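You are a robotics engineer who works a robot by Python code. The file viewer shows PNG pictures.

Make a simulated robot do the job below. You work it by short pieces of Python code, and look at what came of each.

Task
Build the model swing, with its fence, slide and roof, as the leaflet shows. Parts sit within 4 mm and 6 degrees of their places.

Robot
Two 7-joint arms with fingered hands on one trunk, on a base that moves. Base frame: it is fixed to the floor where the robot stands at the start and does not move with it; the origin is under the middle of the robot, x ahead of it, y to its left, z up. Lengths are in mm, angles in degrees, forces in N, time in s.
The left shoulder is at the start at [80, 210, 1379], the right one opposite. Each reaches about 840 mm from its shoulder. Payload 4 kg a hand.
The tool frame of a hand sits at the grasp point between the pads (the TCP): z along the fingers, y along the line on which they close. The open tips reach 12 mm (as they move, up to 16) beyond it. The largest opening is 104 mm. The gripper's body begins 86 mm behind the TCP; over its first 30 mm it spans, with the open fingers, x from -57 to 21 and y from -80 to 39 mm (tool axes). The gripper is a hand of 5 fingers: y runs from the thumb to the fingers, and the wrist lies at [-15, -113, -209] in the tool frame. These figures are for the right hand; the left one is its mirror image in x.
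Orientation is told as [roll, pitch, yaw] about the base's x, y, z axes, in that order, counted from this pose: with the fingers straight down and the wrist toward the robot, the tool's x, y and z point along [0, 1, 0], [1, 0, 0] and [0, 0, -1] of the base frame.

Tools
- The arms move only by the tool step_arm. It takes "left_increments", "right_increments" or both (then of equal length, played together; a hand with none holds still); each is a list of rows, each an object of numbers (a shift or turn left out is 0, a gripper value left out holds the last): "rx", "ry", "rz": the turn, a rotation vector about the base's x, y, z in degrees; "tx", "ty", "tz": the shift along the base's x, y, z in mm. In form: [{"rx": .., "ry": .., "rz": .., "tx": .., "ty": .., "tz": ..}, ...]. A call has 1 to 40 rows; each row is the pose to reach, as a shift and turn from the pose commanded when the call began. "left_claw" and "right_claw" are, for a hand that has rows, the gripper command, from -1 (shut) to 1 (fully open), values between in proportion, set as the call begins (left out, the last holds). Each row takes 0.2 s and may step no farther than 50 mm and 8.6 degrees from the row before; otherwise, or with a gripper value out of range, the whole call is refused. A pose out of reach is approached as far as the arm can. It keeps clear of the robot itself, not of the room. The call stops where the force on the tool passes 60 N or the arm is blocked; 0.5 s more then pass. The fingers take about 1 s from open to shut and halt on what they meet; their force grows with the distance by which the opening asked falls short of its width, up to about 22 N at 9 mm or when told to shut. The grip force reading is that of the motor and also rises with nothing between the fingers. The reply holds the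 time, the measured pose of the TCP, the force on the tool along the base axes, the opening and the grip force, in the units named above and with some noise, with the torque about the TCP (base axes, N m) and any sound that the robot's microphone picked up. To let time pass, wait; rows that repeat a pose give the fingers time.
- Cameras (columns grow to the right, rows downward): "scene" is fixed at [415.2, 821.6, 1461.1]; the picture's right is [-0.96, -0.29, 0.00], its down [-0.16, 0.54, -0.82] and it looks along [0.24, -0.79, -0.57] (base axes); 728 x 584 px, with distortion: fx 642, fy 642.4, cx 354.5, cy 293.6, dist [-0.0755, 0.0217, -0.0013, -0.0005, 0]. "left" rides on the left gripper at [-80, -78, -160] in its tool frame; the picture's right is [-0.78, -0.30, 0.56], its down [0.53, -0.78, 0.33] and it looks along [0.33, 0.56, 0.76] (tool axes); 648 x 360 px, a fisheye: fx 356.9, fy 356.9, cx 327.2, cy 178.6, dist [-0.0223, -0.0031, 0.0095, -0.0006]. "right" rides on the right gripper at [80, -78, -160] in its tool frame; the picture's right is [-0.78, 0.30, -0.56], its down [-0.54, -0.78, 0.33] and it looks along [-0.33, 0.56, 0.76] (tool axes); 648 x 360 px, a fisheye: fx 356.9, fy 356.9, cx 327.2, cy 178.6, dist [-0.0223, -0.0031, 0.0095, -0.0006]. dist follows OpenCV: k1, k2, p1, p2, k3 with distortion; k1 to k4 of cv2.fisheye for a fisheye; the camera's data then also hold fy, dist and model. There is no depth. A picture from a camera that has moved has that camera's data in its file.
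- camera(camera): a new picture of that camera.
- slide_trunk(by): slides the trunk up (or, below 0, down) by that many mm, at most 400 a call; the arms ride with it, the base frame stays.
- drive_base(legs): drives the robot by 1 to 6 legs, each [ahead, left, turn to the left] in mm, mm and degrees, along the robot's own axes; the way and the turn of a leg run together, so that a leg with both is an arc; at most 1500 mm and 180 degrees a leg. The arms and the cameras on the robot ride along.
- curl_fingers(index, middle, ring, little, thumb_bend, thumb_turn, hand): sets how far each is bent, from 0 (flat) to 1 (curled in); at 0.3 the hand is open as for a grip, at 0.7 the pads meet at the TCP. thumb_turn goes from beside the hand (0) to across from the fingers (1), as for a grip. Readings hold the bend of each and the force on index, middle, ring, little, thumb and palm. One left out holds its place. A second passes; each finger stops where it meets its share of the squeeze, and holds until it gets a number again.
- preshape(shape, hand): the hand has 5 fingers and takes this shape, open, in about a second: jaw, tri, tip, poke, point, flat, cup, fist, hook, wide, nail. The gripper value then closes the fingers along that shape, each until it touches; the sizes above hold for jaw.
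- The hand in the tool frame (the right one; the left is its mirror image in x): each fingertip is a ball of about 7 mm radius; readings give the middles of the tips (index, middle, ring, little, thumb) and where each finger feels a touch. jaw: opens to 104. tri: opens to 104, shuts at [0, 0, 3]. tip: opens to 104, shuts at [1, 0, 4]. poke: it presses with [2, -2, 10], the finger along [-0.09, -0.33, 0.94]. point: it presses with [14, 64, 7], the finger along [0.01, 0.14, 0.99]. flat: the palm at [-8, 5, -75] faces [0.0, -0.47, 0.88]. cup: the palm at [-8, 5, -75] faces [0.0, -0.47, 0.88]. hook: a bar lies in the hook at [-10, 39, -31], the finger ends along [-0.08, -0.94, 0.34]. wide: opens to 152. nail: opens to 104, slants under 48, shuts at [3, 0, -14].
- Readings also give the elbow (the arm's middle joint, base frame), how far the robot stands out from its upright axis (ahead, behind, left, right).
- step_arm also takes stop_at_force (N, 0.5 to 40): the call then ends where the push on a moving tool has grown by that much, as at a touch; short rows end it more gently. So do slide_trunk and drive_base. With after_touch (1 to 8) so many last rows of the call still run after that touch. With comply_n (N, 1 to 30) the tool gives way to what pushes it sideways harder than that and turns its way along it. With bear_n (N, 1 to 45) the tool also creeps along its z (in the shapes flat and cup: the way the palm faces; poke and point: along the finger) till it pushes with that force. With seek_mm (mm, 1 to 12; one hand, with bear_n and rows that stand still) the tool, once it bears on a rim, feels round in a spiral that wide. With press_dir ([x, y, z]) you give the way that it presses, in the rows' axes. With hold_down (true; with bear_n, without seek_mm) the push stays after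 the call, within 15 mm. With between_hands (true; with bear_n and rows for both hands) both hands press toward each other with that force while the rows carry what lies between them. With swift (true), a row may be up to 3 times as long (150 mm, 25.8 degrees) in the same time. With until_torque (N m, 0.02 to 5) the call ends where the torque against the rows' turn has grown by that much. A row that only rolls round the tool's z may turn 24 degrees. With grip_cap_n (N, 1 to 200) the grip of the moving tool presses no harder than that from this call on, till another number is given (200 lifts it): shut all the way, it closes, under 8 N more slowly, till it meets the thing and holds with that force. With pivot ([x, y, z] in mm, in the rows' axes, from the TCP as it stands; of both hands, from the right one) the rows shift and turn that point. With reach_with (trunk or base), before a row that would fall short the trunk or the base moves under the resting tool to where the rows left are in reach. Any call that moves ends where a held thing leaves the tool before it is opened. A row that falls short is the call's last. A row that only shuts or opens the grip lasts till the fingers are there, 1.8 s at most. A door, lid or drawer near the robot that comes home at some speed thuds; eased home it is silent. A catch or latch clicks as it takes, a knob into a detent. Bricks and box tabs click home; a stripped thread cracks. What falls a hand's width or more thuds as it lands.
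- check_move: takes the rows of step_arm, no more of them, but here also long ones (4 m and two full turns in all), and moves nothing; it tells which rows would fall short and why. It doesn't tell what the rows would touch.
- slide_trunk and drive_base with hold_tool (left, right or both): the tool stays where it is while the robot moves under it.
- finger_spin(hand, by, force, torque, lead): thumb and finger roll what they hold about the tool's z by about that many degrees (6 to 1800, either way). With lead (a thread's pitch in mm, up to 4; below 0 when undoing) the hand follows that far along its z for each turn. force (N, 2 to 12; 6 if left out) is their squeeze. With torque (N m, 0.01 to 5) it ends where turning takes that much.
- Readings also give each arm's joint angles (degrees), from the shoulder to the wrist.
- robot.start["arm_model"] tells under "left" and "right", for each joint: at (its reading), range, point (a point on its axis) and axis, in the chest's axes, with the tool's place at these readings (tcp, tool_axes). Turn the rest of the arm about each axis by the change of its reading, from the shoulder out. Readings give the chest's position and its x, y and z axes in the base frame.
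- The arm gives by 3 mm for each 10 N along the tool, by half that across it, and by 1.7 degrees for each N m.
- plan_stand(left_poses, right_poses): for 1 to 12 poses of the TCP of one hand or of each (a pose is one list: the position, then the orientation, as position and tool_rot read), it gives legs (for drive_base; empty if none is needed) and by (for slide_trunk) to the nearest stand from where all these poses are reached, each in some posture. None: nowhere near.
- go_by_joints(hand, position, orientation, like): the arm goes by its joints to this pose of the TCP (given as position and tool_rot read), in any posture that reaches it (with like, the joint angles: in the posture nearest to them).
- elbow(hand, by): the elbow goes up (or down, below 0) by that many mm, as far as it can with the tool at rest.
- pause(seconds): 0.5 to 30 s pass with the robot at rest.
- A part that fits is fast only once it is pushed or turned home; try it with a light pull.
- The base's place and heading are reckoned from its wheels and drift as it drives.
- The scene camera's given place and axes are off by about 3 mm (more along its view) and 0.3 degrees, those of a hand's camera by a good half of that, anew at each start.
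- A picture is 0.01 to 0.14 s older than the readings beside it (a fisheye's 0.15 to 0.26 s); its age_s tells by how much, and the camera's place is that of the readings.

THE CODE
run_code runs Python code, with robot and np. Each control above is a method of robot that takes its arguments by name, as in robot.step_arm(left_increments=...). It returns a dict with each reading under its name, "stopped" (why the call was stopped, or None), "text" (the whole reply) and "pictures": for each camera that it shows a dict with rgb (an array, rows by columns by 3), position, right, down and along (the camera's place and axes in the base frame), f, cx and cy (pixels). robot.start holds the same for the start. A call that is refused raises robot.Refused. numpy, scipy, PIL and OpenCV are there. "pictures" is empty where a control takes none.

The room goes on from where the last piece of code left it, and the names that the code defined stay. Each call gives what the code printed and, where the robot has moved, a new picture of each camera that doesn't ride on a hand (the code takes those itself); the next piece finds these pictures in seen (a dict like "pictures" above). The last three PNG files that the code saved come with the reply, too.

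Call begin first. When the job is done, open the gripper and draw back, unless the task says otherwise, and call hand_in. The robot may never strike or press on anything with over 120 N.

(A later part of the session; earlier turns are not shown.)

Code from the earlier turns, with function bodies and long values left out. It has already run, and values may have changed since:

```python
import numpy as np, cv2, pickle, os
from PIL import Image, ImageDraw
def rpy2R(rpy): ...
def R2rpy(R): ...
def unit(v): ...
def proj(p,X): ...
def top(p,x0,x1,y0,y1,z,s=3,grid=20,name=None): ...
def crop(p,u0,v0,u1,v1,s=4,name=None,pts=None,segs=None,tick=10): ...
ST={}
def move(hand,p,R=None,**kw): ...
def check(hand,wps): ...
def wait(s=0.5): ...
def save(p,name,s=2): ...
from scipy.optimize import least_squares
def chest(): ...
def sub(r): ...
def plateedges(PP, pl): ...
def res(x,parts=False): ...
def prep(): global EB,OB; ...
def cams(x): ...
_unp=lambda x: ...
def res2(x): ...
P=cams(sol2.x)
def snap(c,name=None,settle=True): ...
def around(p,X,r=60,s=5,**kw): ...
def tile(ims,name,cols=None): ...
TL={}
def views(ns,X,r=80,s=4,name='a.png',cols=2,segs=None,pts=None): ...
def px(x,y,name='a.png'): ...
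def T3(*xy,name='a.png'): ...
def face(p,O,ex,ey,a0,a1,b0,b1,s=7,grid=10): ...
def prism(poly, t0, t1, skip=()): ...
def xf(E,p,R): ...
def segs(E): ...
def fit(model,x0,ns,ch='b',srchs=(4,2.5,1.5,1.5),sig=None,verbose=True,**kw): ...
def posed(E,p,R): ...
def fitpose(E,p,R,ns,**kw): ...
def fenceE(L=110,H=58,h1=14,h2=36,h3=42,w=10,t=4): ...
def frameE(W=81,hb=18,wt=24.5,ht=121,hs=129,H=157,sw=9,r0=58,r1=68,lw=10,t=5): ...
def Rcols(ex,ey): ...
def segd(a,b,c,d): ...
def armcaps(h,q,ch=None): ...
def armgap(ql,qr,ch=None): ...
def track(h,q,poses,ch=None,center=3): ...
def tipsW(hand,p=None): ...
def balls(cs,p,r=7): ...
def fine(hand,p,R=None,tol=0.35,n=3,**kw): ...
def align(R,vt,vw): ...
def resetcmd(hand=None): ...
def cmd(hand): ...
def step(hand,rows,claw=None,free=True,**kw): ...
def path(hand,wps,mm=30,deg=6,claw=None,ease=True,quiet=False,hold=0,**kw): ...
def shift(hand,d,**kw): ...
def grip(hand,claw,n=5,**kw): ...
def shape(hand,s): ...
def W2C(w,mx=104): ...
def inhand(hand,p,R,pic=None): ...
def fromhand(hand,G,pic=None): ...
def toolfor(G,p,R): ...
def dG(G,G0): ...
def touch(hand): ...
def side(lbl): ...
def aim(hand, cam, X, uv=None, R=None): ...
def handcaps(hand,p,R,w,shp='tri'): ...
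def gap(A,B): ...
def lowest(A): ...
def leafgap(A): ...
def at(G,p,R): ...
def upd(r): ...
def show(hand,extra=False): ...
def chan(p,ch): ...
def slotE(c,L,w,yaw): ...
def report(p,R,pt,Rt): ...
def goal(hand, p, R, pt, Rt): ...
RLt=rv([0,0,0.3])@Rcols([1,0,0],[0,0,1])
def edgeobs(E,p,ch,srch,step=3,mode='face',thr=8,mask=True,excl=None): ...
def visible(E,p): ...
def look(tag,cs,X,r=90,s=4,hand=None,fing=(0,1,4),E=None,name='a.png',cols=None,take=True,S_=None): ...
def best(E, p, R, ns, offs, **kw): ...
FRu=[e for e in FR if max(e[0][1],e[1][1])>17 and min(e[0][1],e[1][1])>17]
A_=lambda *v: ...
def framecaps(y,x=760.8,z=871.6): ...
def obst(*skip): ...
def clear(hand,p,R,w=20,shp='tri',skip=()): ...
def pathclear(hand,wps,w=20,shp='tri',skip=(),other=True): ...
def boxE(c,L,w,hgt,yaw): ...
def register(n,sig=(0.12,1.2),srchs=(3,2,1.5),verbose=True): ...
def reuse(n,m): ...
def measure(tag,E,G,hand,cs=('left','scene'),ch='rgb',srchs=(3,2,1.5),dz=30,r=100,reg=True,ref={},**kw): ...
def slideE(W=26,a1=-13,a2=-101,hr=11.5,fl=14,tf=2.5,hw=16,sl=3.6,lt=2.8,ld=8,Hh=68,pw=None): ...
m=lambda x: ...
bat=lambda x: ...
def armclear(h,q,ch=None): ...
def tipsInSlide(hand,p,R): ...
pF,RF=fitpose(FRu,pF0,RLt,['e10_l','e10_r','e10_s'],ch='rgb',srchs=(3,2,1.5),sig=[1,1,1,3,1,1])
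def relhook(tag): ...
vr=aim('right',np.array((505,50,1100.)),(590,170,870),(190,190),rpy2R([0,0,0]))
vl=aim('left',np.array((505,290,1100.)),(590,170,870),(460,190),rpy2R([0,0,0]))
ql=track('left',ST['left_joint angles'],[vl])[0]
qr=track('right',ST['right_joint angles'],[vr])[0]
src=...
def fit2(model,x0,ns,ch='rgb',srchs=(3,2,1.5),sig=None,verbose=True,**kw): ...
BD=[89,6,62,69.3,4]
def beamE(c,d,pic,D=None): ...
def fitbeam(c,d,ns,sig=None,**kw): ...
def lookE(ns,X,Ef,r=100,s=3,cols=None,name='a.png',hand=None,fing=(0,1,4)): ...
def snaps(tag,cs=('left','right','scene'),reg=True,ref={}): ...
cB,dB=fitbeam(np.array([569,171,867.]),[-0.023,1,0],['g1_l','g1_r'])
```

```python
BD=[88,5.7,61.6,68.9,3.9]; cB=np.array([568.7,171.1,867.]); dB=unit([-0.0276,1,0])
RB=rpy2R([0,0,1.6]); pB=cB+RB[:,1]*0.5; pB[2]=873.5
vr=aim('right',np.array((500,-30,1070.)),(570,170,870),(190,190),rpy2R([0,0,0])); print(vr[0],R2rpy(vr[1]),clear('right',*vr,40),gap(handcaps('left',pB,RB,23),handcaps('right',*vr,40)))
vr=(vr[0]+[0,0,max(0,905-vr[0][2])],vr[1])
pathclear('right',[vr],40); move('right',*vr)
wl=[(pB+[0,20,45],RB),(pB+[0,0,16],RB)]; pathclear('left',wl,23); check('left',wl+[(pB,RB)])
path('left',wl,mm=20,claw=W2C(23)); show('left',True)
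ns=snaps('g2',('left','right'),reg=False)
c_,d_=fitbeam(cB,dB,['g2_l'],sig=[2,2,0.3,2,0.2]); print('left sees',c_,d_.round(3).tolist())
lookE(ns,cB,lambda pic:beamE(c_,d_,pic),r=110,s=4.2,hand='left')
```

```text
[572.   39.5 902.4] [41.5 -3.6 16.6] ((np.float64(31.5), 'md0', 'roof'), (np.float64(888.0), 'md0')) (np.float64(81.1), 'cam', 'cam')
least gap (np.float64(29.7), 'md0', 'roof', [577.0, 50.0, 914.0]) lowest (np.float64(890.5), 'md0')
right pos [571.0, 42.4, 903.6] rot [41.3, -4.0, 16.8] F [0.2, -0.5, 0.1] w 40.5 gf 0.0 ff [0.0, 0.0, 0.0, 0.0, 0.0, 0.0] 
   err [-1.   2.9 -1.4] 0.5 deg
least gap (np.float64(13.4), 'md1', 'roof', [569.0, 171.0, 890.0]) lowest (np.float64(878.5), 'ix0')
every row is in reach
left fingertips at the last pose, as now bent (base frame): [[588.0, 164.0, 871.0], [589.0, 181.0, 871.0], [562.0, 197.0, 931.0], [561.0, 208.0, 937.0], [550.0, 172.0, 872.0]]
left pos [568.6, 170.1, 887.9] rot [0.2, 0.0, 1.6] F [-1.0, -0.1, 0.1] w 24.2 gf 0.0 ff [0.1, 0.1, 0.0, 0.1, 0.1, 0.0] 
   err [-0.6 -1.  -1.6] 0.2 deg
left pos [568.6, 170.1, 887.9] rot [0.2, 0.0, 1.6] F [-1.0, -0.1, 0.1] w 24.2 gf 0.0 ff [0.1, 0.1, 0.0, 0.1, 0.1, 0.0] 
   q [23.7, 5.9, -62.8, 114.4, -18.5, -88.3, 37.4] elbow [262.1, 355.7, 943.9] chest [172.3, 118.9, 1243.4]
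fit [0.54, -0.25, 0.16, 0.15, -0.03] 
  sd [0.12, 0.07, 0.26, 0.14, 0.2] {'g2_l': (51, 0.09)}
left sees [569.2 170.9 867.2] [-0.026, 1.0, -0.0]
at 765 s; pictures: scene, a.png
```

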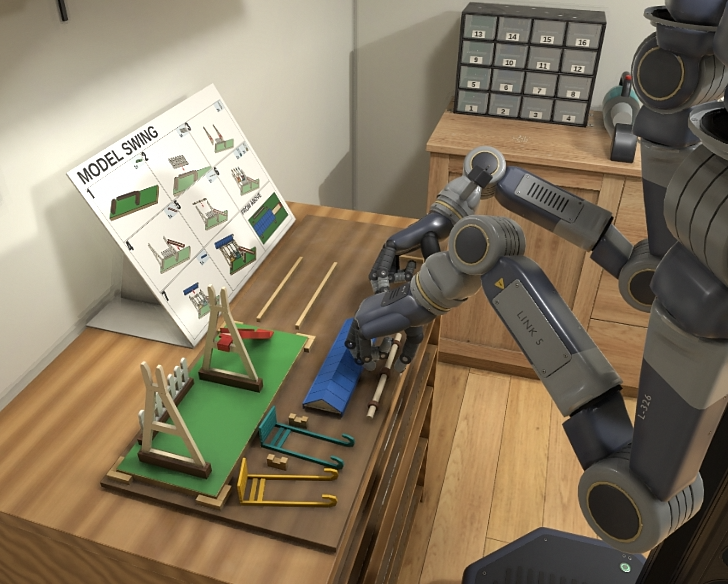

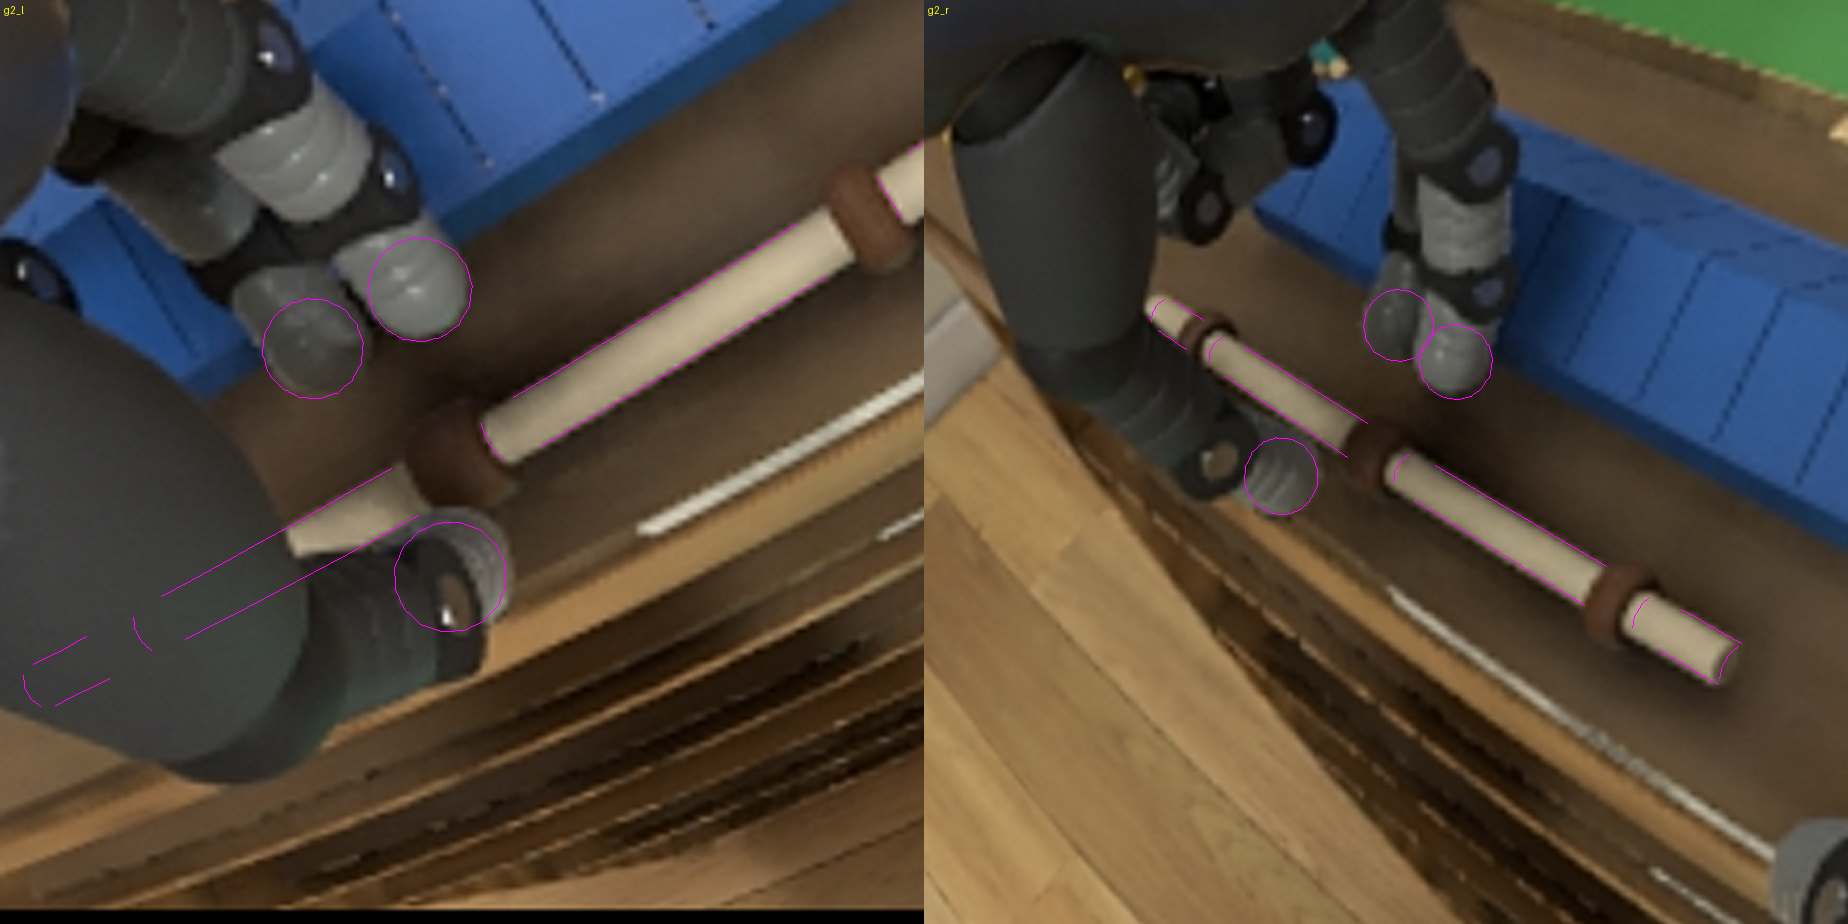

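```python
pB=np.array([569.5,171,877.])
move('left',pB,RB,mm=4,stop_at_force=3)
r=move('left',[569.5,171,869.5],RB,mm=0.8,ease=False,stop_at_force=2)
ns=snaps('g3',('left','right'),reg=False)
c_,d_=fitbeam(cB,dB,['g3_l'],sig=[2,2,0.3,2,0.2]); print('left sees',c_,d_.round(3).tolist(),tipsW('left')[[0,1,4]].round(1).tolist(),ST['left_mean force'])
lookE(ns,cB,lambda pic:beamE(c_,d_,pic),r=80,s=5,hand='left')
```

```text
left pos [571.2, 172.6, 878.2] rot [0.1, -0.2, 1.6] F [-0.1, 0.2, 0.6] w 24.2 gf 0.0 ff [0.0, 0.1, 0.1, 0.1, 0.0, 0.1] 
   err [1.7 1.6 1.2] 0.2 deg
   >> stopped in row 8 (left hand): the force on the tool changed by as much as was asked; the commanded pose now lies on the row's line, as far along as the tool got
left pos [569.0, 171.5, 876.3] rot [0.0, -0.1, 1.6] F [-0.5, -0.1, -0.5] w 24.5 gf 0.1 ff [0.0, 0.0, 0.1, 0.1, 0.0, 0.1] STOPPED
   err [-0.5  0.5  6.8] 0.1 deg
fit [-0.83, -0.62, 0.88, 0.2, -0.02] 
  sd [0.14, 0.07, 0.27, 0.17, 0.2] {'g3_l': (48, 0.08)}
left sees [567.9 170.5 867.9] [-0.025, 1.0, -0.0] [[587.4, 162.5, 871.9], [587.9, 180.5, 872.0], [548.7, 170.8, 873.5]] [-0.19, 0.03, -0.05]
at 769 s; pictures: scene, a.png
```

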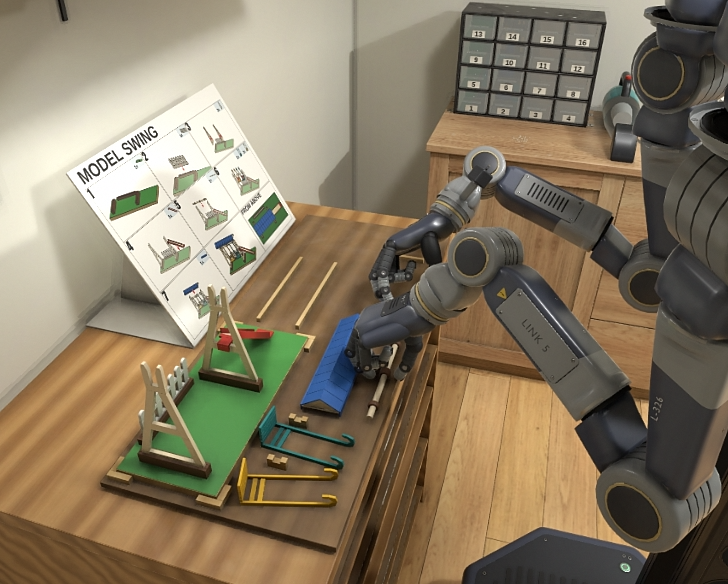

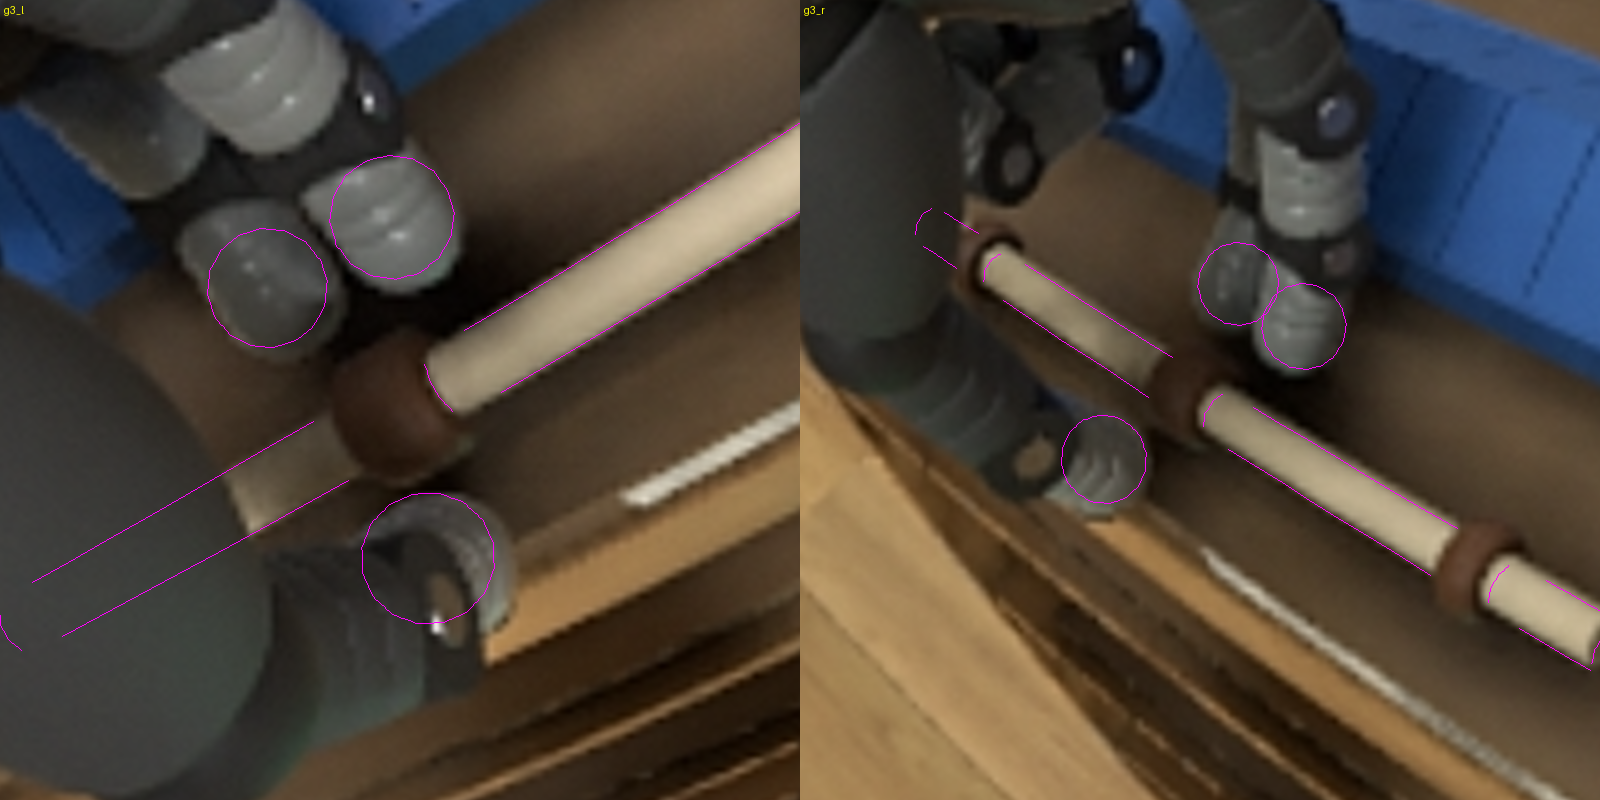

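```python
snap('scene','g3_s',False); reuse('g3_s','g1_s')
reuse('e15_s','g1_s')
ims=[top(P[n],585,680,60,280,870,s=4,grid=10) for n in ('g1_l','g1_r','g2_r','g3_r','s6','g3_s')]
tile(ims,'a.png',2)
snap0=P['c13_s']
views(['scene0','g3_s'],[630,262,870],70,6,name='b.png')
```

```text
at 769 s; pictures: a.png, b.png
```

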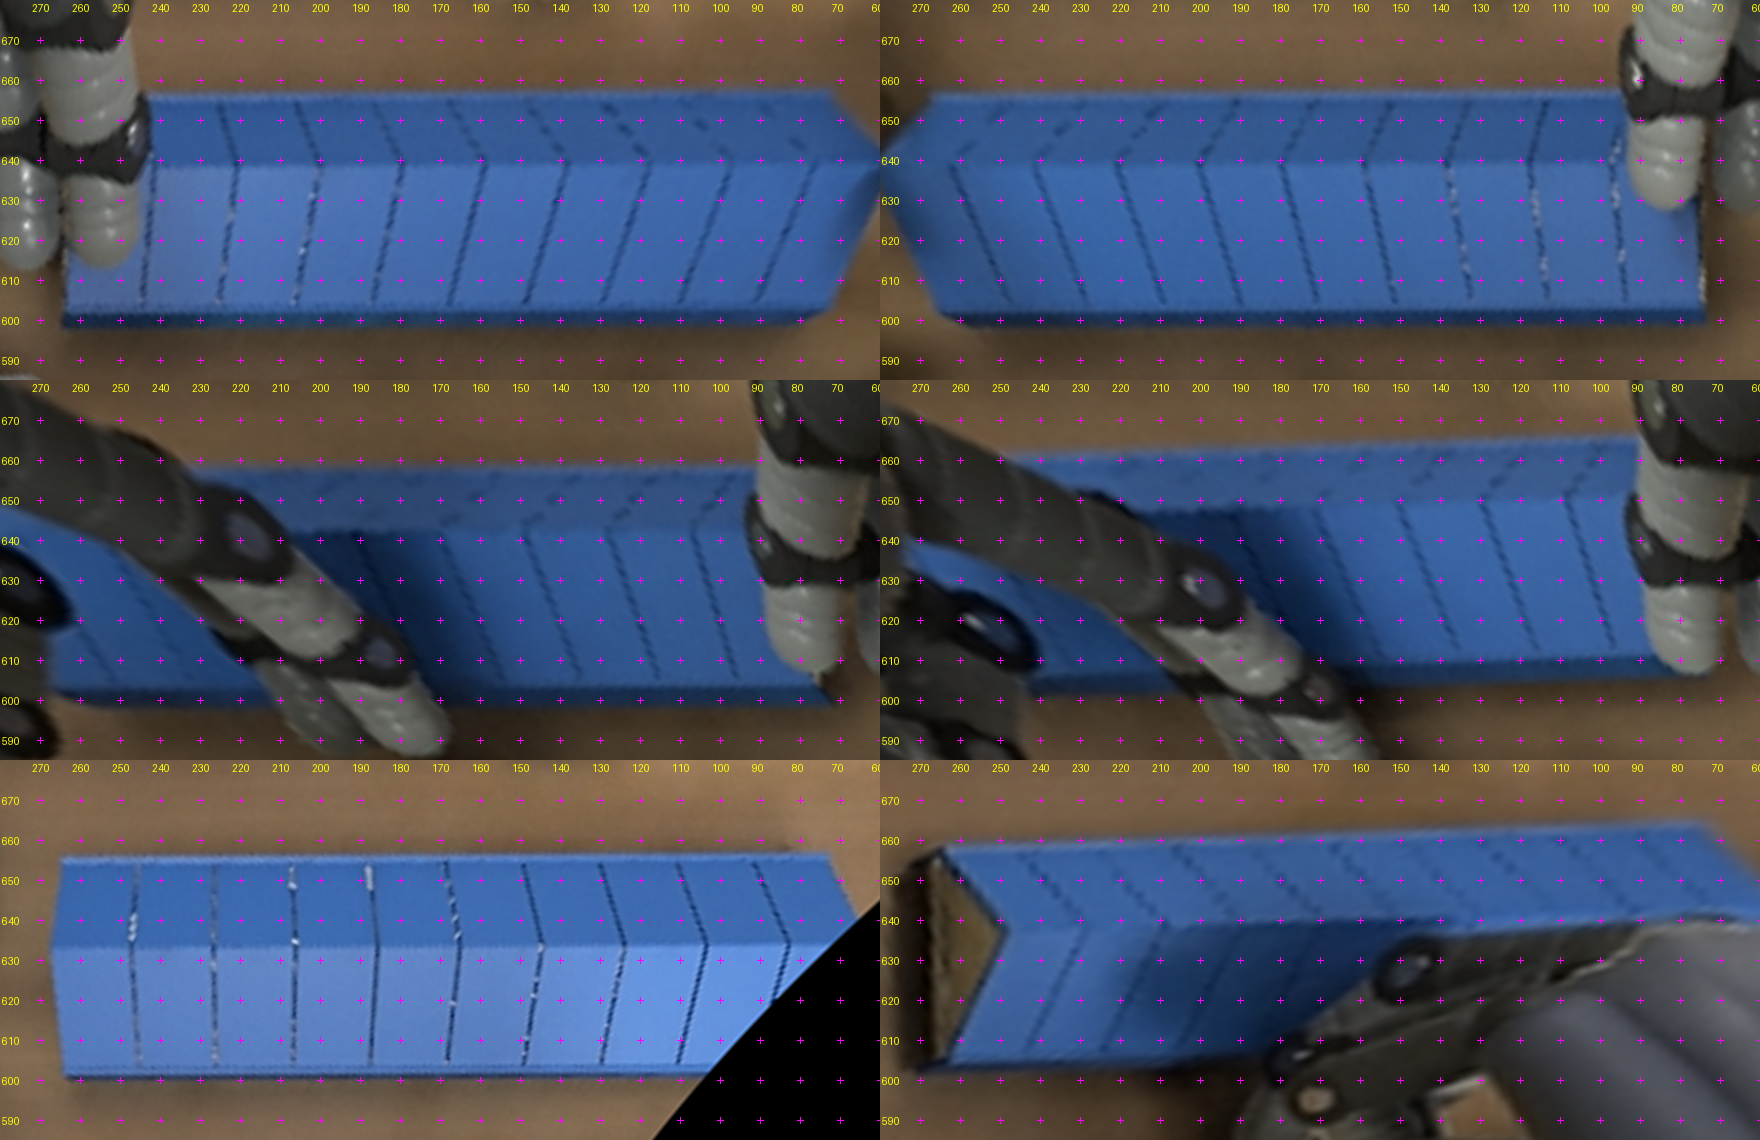

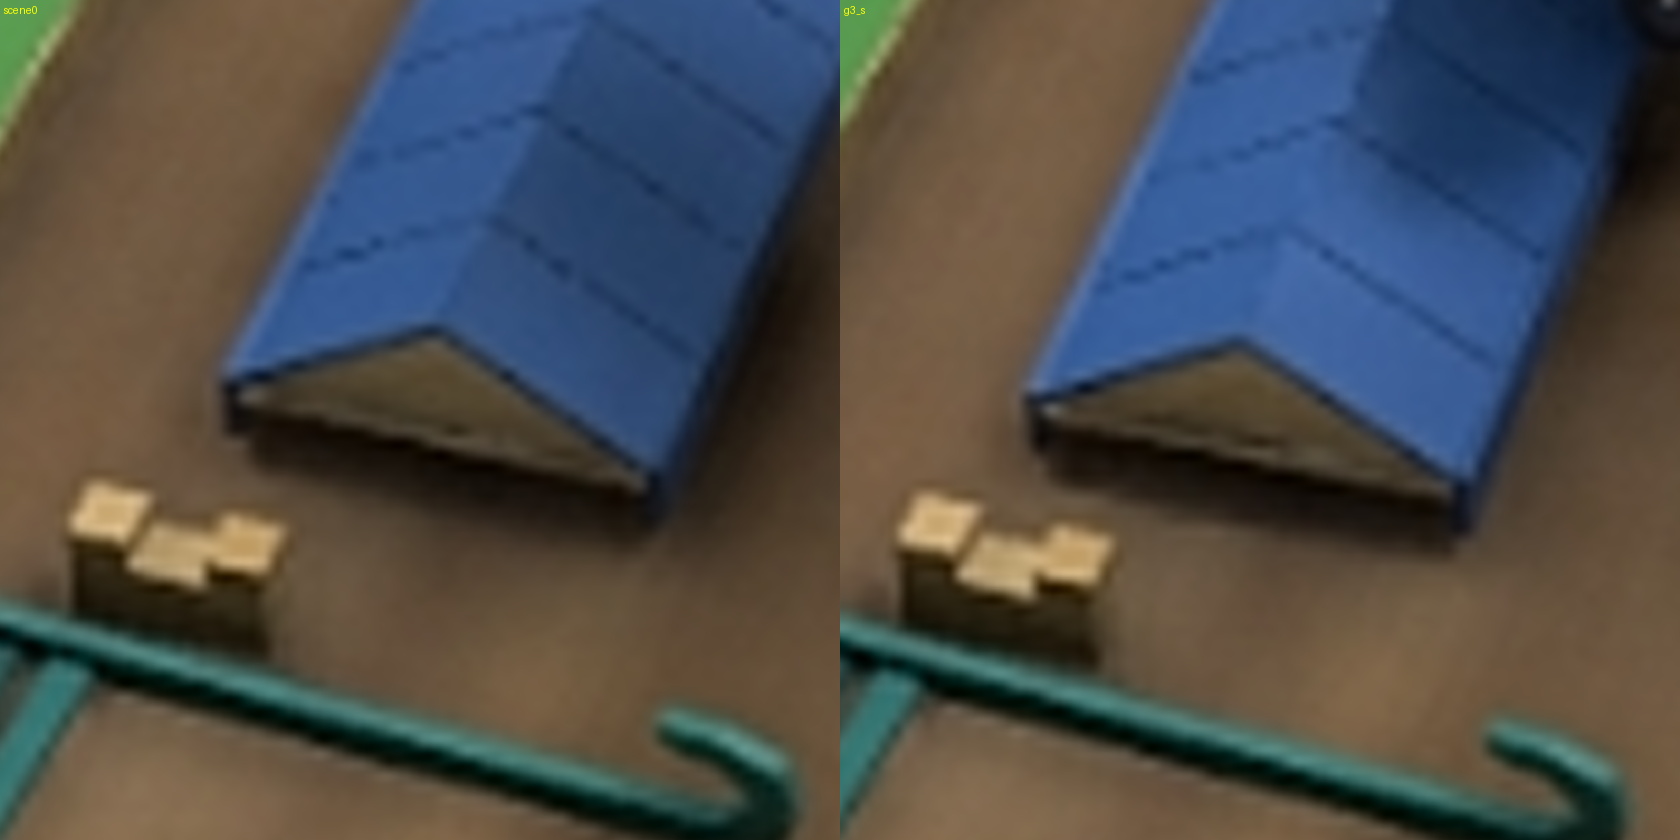

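```python
r=move('left',[568.8,171,873.3],RB,mm=0.6,ease=False,stop_at_force=3,hold=2); print(ST.get('left_mean force'))
ns=snaps('g4',('left','right'),reg=False); print(ST.get('left_mean force'),tipsW('left')[[0,1,4]].round(1).tolist())
lookE(ns,cB,lambda pic:beamE(c_,d_,pic),r=80,s=5,hand='left')
```

```text
left pos [569.6, 170.6, 872.5] rot [0.0, -0.1, 1.6] F [-0.7, 0.7, 1.4] w 24.4 gf 0.0 ff [1.0, 0.0, 0.0, 0.0, 0.1, 0.0] 
   touch [[-8.9, 19.3, 11.9], None, None, None, None] tips [[-9.5, 18.0, 4.5], [8.9, 17.8, 3.6], [-0.1, -20.4, 2.9]]
   err [ 0.8 -0.4 -0.8] 0.1 deg
[0.35, -0.02, 0.5]
[0.02, -0.53, 0.55] [[587.9, 161.6, 868.0], [587.1, 179.4, 868.0], [549.2, 169.9, 869.6]]
at 771 s; pictures: scene, a.png
```

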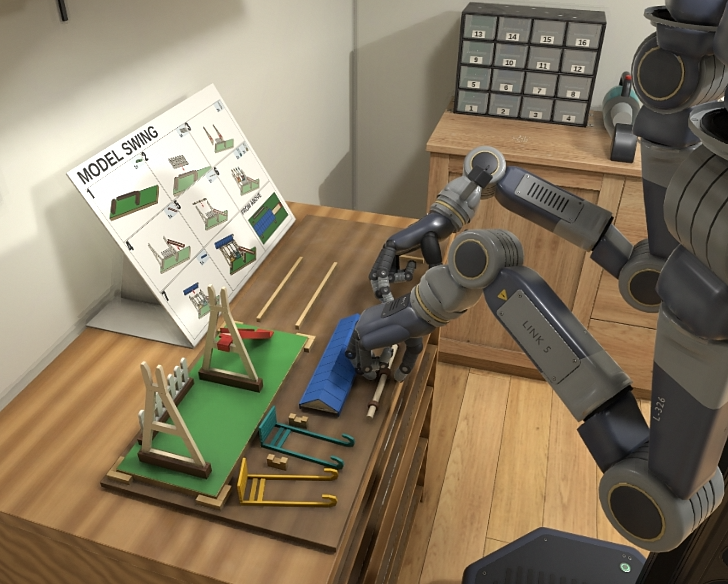

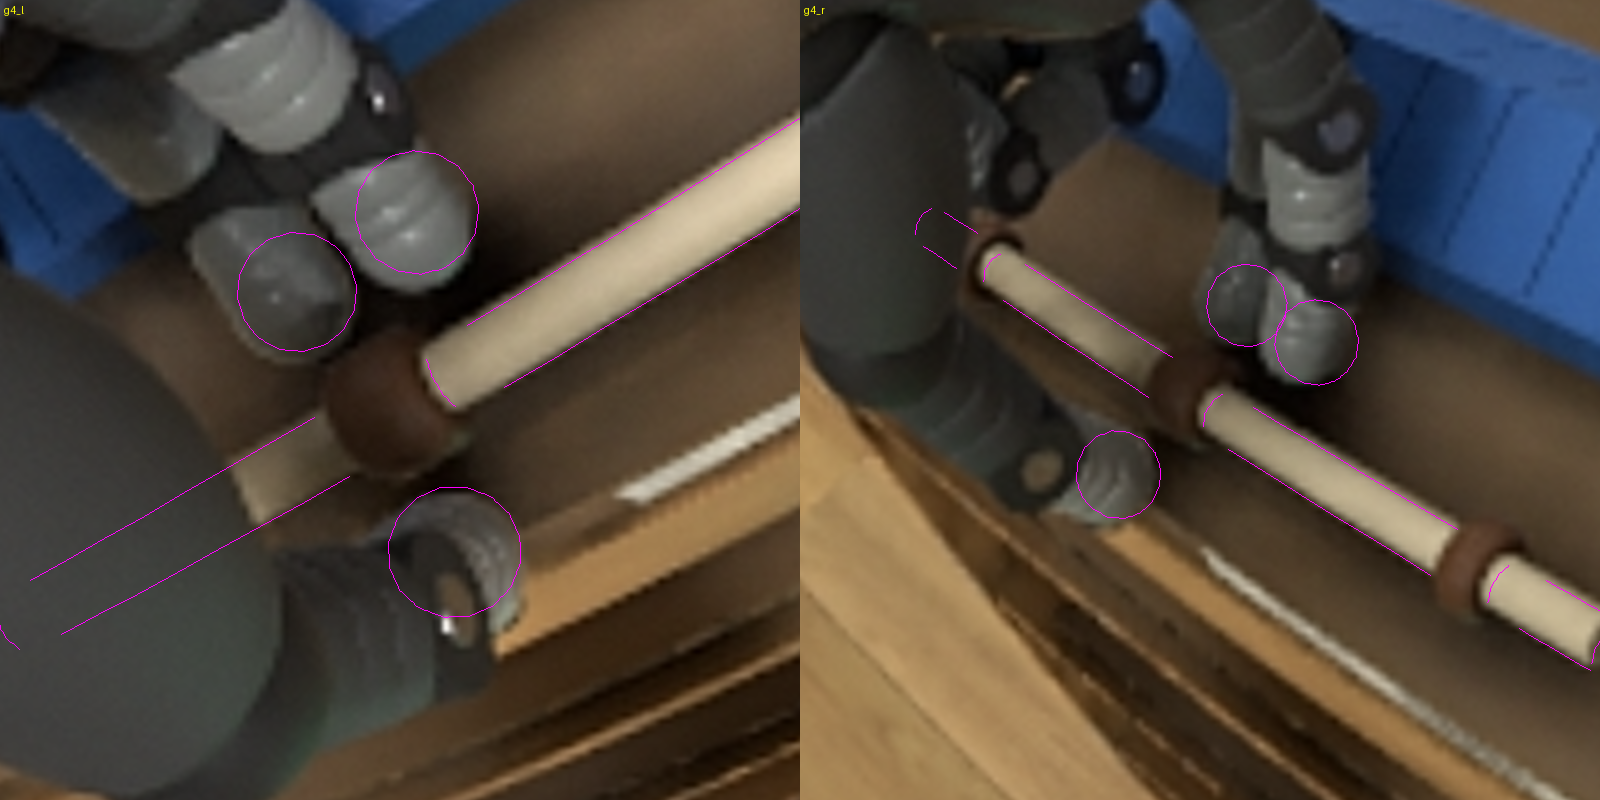

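```python
grip('left',-1,8,grip_cap_n=6); grip('left',-1,3,grip_cap_n=9)
ns=snaps('g5',('left','right'),reg=False); print(ST.get('left_mean force'))
c_,d_=fitbeam(c_,d_,['g5_l'],sig=[2,2,0.3,2,0.2]); print('left sees',c_,d_.round(3).tolist())
lookE(ns,cB,lambda pic:beamE(c_,d_,pic),r=100,s=4,hand='left',name='b.png')
GB=inhand('left',c_,Rcols(d_,[0,0,1]))
shift('left',[0,0,10],mm=3)
ns=snaps('g6',('left','right'),reg=False)
c_,R_=fromhand('left',GB); c_,d_=fitbeam(c_,R_[:,0],ns); print(c_,d_.round(3).tolist())
lookE(ns,c_,lambda pic:beamE(c_,d_,pic),r=110,s=4,hand='left')
```

```text
left pos [569.5, 171.3, 872.8] rot [0.0, -0.1, 1.5] F [0.2, 0.1, 0.8] w 10.2 gf 4.0 ff [3.6, 2.3, 0.1, 0.0, 4.4, 0.0] 
   touch [[-4.8, 7.7, 7.0], [6.0, 5.5, 3.9], None, None, [0.0, -9.0, 3.3]] tips [[-9.1, 10.3, 4.5], [9.1, 9.5, 4.0], [0.3, -14.1, 3.4]]
left pos [569.5, 171.3, 873.0] rot [0.0, -0.1, 1.5] F [-0.8, -1.0, 1.9] w 9.2 gf 6.9 ff [4.0, 3.6, 0.1, 0.0, 6.8, 0.1] 
   touch [[-5.3, 7.8, 6.0], [6.1, 5.6, 4.2], None, None, [-0.4, -10.4, 4.8]] tips [[-8.3, 9.8, 4.3], [9.1, 9.5, 4.0], [0.3, -14.1, 3.4]]
[-0.37, -0.4, 1.96]
fit [-0.51, 0.25, -0.17, -1.21, -0.01] 
  sd [0.14, 0.07, 0.26, 0.16, 0.2] {'g5_l': (47, 0.09)}
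left sees [567.4 170.7 867.7] [-0.039, 0.999, -0.0]
left pos [569.3, 170.6, 881.5] rot [-0.1, -0.1, 1.6] F [-0.6, 0.5, -0.4] w 8.9 gf 8.8 ff [4.3, 5.5, 0.1, 0.0, 8.1, 0.0] 
   touch [[-5.7, 5.4, 4.1], [4.7, 6.6, 3.4], None, None, [-0.5, -7.5, 2.4]] tips [[-9.8, 10.4, 3.9], [7.6, 9.7, 3.6], [1.0, -14.1, 2.9]]
   err [ 0.1 -0.2 -1.4] 0.1 deg
fit [0.42, -0.67, 0.03, 1.63, -3.15] 
  sd [0.21, 0.09, 0.47, 0.26, 0.58] {'g6_l': (47, 0.12), 'g6_r': (74, 0.66)}
[567.6 169.2 876.3] [-0.019, 0.999, -0.032]
at 777 s; pictures: scene, b.png, a.png
```

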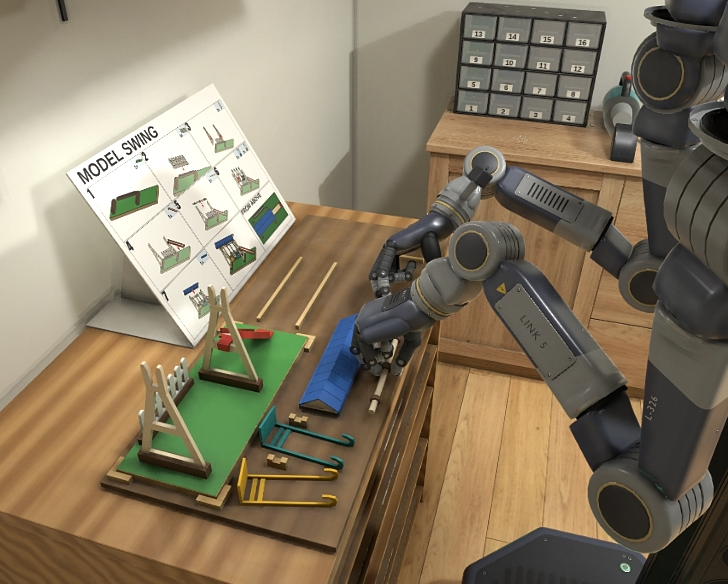

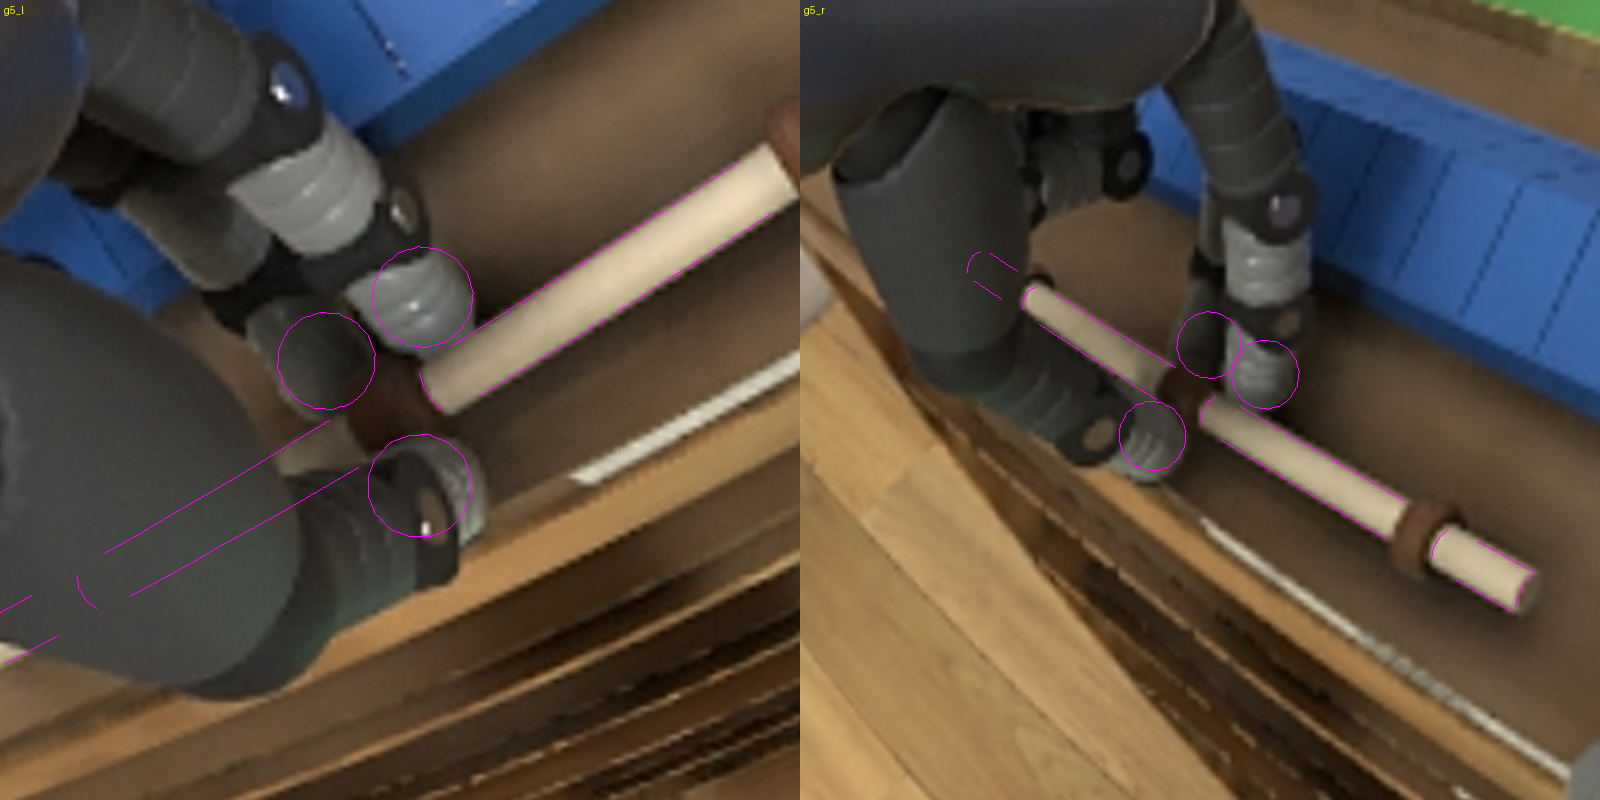

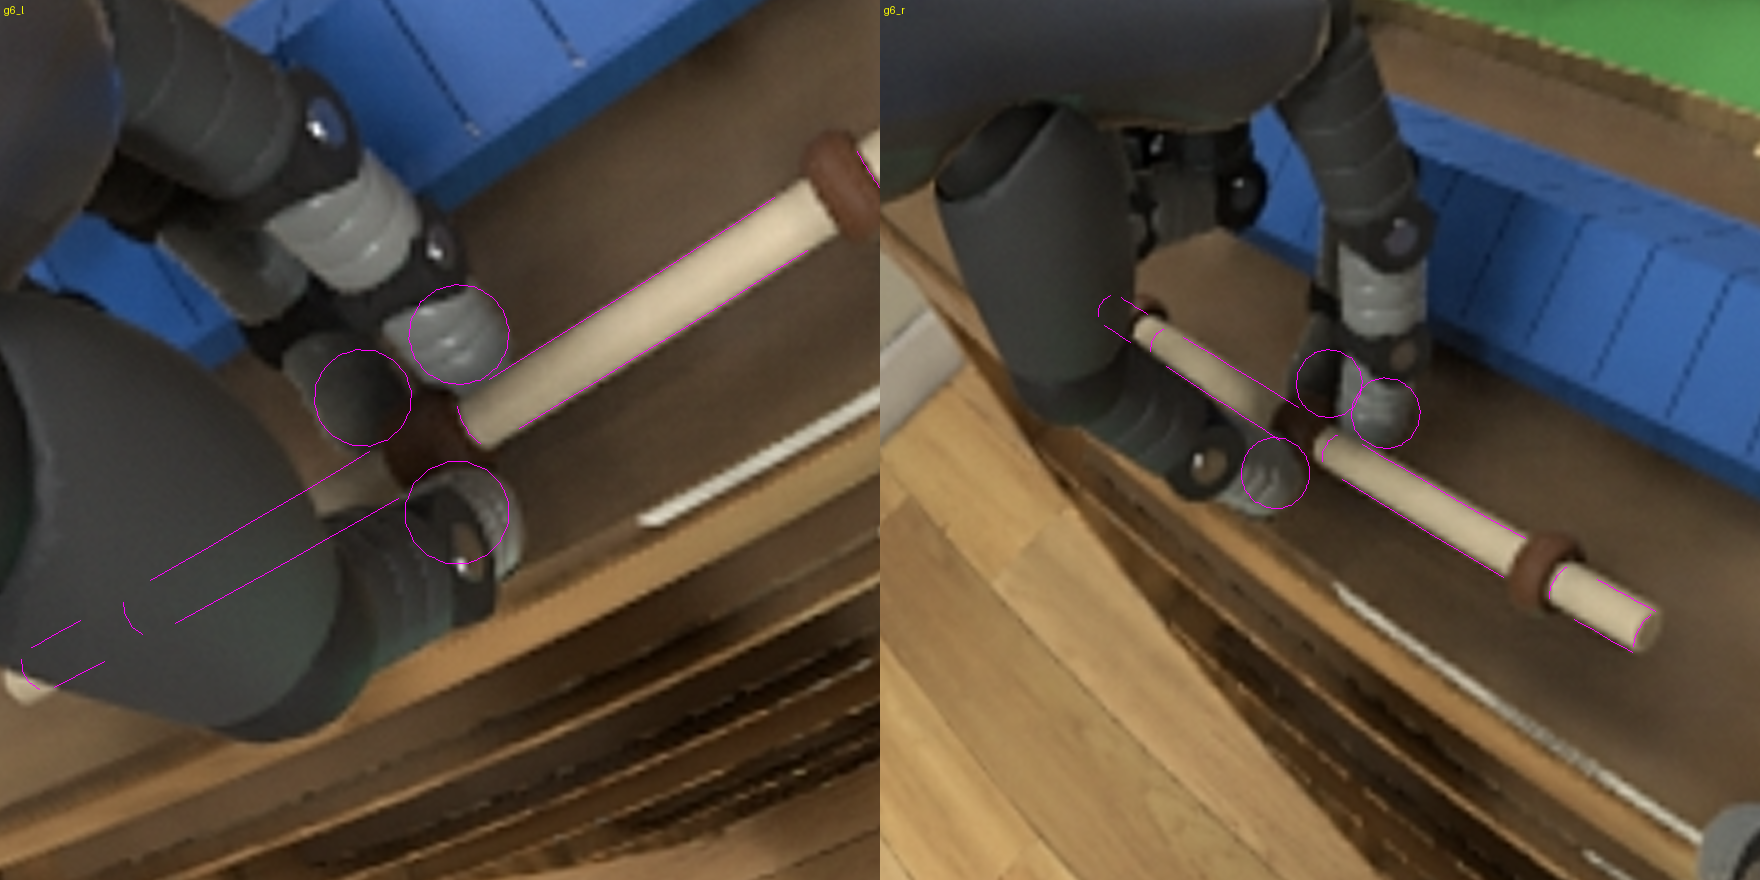

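```python
cT=np.array([761.0,330.7,1003.6]); dT=unit([-0.005,1,0]); RBt=Rcols(dT,[0,0,1])
t1=toolfor(GB,cT+[0,0,42],RBt); t2=toolfor(GB,cT,RBt); print(t1[0],R2rpy(t1[1]))
wl=[(A_(580,172,915),cmd('left')[1]),(A_(630,220,990),cmd('left')[1]),(A_(690,320,1058),t1[1]),(t1[0]+[0,0,6],t1[1]),t1]
check('left',wl+[t2]); pathclear('left',wl+[t2],9,other=True)
ql,mg,er=track('left',ST['left_joint angles'],wl); print(ql.round(),mg,er)
for cam in [(560,130,1060),(580,100,1060),(540,160,1040)]:
    vr=aim('right',np.array(cam,float),(761,325,1010),(170,150),rpy2R([30,-30,0]))
    qr,mg,er=track('right',ST['right_joint angles'],[vr]); print(cam,vr[0].round(),R2rpy(vr[1]),qr.round(),round(mg),round(er,1),clear('right',*vr,40),leafgap(handcaps('right',*vr,40)),gap(handcaps('left',*t2,9),handcaps('right',*vr,40)),round(armgap(ql,qr)))
```

```text
[ 763.2  331.3 1050.8] [-0.1 -0.1 -0.3]
every row is in reach
left fingertips at the last pose, as now bent (base frame): [[774.0, 323.0, 1006.0], [774.0, 340.0, 1006.0], [760.0, 357.0, 1075.0], [759.0, 369.0, 1079.0], [750.0, 332.0, 1007.0]]
least gap (np.float64(20.9), 'md1', 'roof', [575.0, 171.0, 899.0]) lowest (np.float64(887.7), 'th0')
[ 30.  56. -41.  89.  28. -94.  20.] 9.682930701346066 2.3437142008433856e-13
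(560, 130, 1060) [729. 185. 979.] [ 44.  -39.8   0.7] [ 14.  13. -42.  89.  34. -13.   7.] 40 0.0 ((np.float64(48.6), 'th0', 'slide'), (np.float64(951.1), 'th0')) (np.float64(149.0), 'md0') (np.float64(116.6), 'ix0', 'ix0') 180
(580, 100, 1060) [739. 177. 977.] [ 46.2 -38.5   6. ] [ 20.  18. -45.  85.  70. -19. -23.] 41 0.0 ((np.float64(46.2), 'th0', 'slide'), (np.float64(949.7), 'th0')) (np.float64(138.3), 'md0') (np.float64(121.9), 'ix0', 'ix0') 188
(540, 160, 1040) [720. 195. 973.] [ 45.4 -44.2  -7.3] [-34.   7.   6.  89. -10.  -4.  40.] 38 0.0 ((np.float64(44.2), 'ix0', 'leg255'), (np.float64(943.9), 'th0')) (np.float64(155.9), 'md0') (np.float64(112.4), 'ix0', 'ix0') 192
at 777 s; pictures: scene
```

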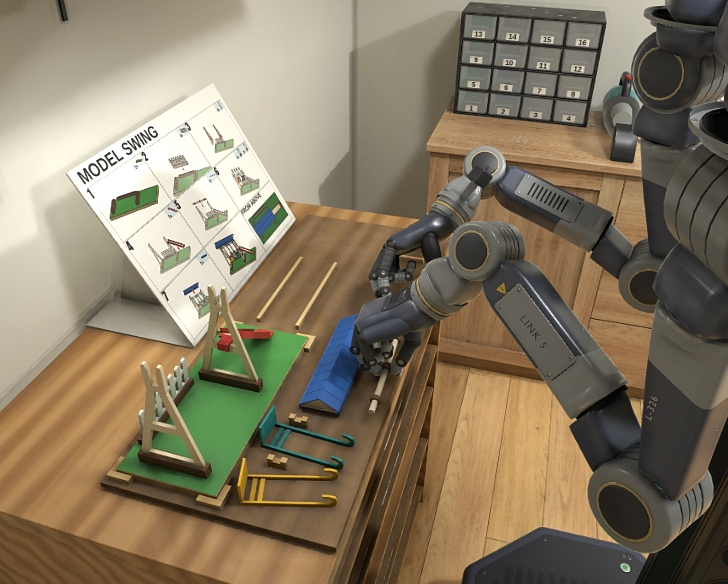

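```python
path('left',wl,mm=18,deg=5); show('left',True)
vr=aim('right',np.array((630,50,1075.)),(761,315,1010),(170,150),rpy2R([45,-30,10]))
wr=[(A_(600,50,960),cmd('right')[1]),vr]
print(vr[0],R2rpy(vr[1]),leafgap(handcaps('right',*vr,40))); pathclear('right',wr,40); check('right',wr)
```

```text
left pos [762.1, 332.1, 1050.8] rot [-0.1, 0.2, -0.1] F [-0.6, 0.4, -0.1] w 8.1 gf 9.3 ff [3.6, 4.5, 0.0, 0.0, 7.5, 0.0] 
   touch [[-5.3, 5.6, 3.4], [5.5, 6.4, 3.5], None, None, [0.0, -8.5, 2.6]] tips [[-9.8, 10.4, 3.9], [10.0, 9.7, 4.6], [0.3, -12.7, 3.4]]
   err [-1.1  0.8  0. ] 0.4 deg
left pos [762.1, 332.1, 1050.8] rot [-0.1, 0.2, -0.1] F [-0.6, 0.4, -0.1] w 8.1 gf 9.3 ff [3.6, 4.5, 0.0, 0.0, 7.5, 0.0] 
   touch [[-5.3, 5.6, 3.4], [5.5, 6.4, 3.5], None, None, [0.0, -8.5, 2.6]] tips [[-9.8, 10.4, 3.9], [10.0, 9.7, 4.6], [0.3, -12.7, 3.4]]
   q [25.4, 53.3, -33.8, 89.3, 23.3, -96.2, 16.5] elbow [453.4, 439.8, 1051.9] chest [173.3, 120.2, 1244.8]
[758.8 157.6 975.5] [ 50.  -31.4  14.8] (np.float64(108.2), 'lt2')
least gap (np.float64(37.4), 'md0', 'roof', [581.0, 44.0, 923.0]) lowest (np.float64(908.6), 'md0')
every row is in reach
right fingertips at the last pose, as now bent (base frame): [[777.0, 170.0, 995.0], [787.0, 161.0, 983.0], [760.0, 95.0, 987.0], [764.0, 84.0, 983.0], [735.0, 152.0, 960.0]]
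at 784 s; pictures: scene
```

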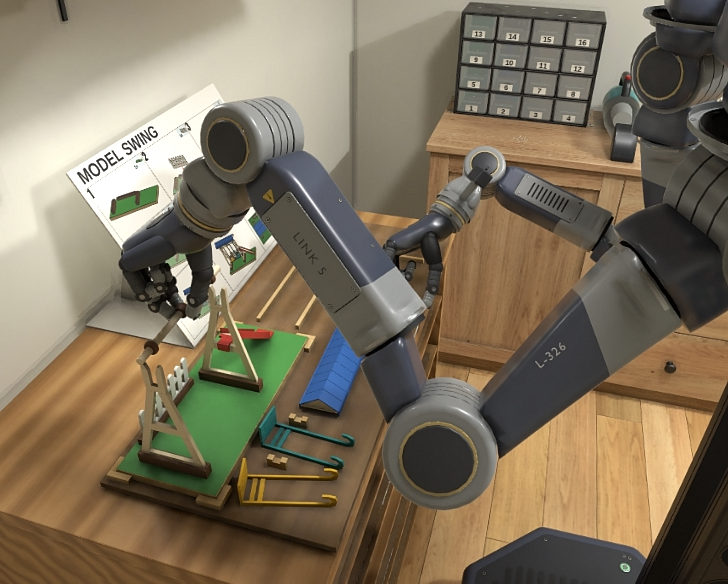

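```python
path('right',wr,mm=30)
ns=snaps('g7')
c_,R_=fromhand('left',GB); d_=R_[:,0]
pFL,RFL=fitpose(FRu,A_(760.5,406.05,871.6),RLt,ns,ch='rgb',srchs=(3,2,1.5),sig=[1,1,0.3,3,1,1])
pFR,RFR=fitpose(FRu,pF,RF,ns,ch='rgb',srchs=(3,2,1.5),sig=[1,1,0.3,3,1,1])
print('forks',pFL+RFL@[0,132,0],pFL+RFL@[0,156,0],pFR+RFR@[0,132,0],pFR+RFR@[0,156,0])
EF=xf(FRu,pFL,RFL)+xf(FRu,pFR,RFR)
lookE(ns,A_(761,330,1025),lambda pic:beamE(c_,d_,pic)+EF,r=130,s=3.3,cols=2)
```

```text
right pos [758.9, 159.4, 975.6] rot [49.9, -31.4, 14.9] F [0.1, 0.1, 0.1] w 40.5 gf 0.1 ff [0.0, 0.0, 0.1, 0.0, 0.0, 0.0] 
   err [0.1 1.8 0.1] 0.1 deg
g7_l registered: n 212 med 0.17 model seen shifted by [ 0.3 -0.8 -0.4]
g7_r registered: n 154 med 0.30 model seen shifted by [ 0.  -0.1 -0.4]
g7_s registered: n 262 med 0.18 model seen shifted by [-0.  0. -0.]
fit [-0.79, 0.23, 0.54, 0.16, 0.07, -0.18] 
  sd [0.07, 0.07, 0.06, 0.05, 0.04, 0.11] {'g7_l': (9, 0.79), 'g7_r': (303, 0.26), 'g7_s': (291, 0.11)}
fit [-0.2, 0.31, -0.3, -0.17, -0.05, 0.23] 
  sd [0.06, 0.07, 0.06, 0.03, 0.04, 0.1] {'g7_l': (69, 0.08), 'g7_r': (237, 0.21), 'g7_s': (303, 0.12)}
forks [ 759.9  405.9 1004.1] [ 759.9  405.8 1028.1] [ 761.1  255.7 1003.7] [ 761.1  255.7 1027.7]
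at 788 s; pictures: scene, a.png
```

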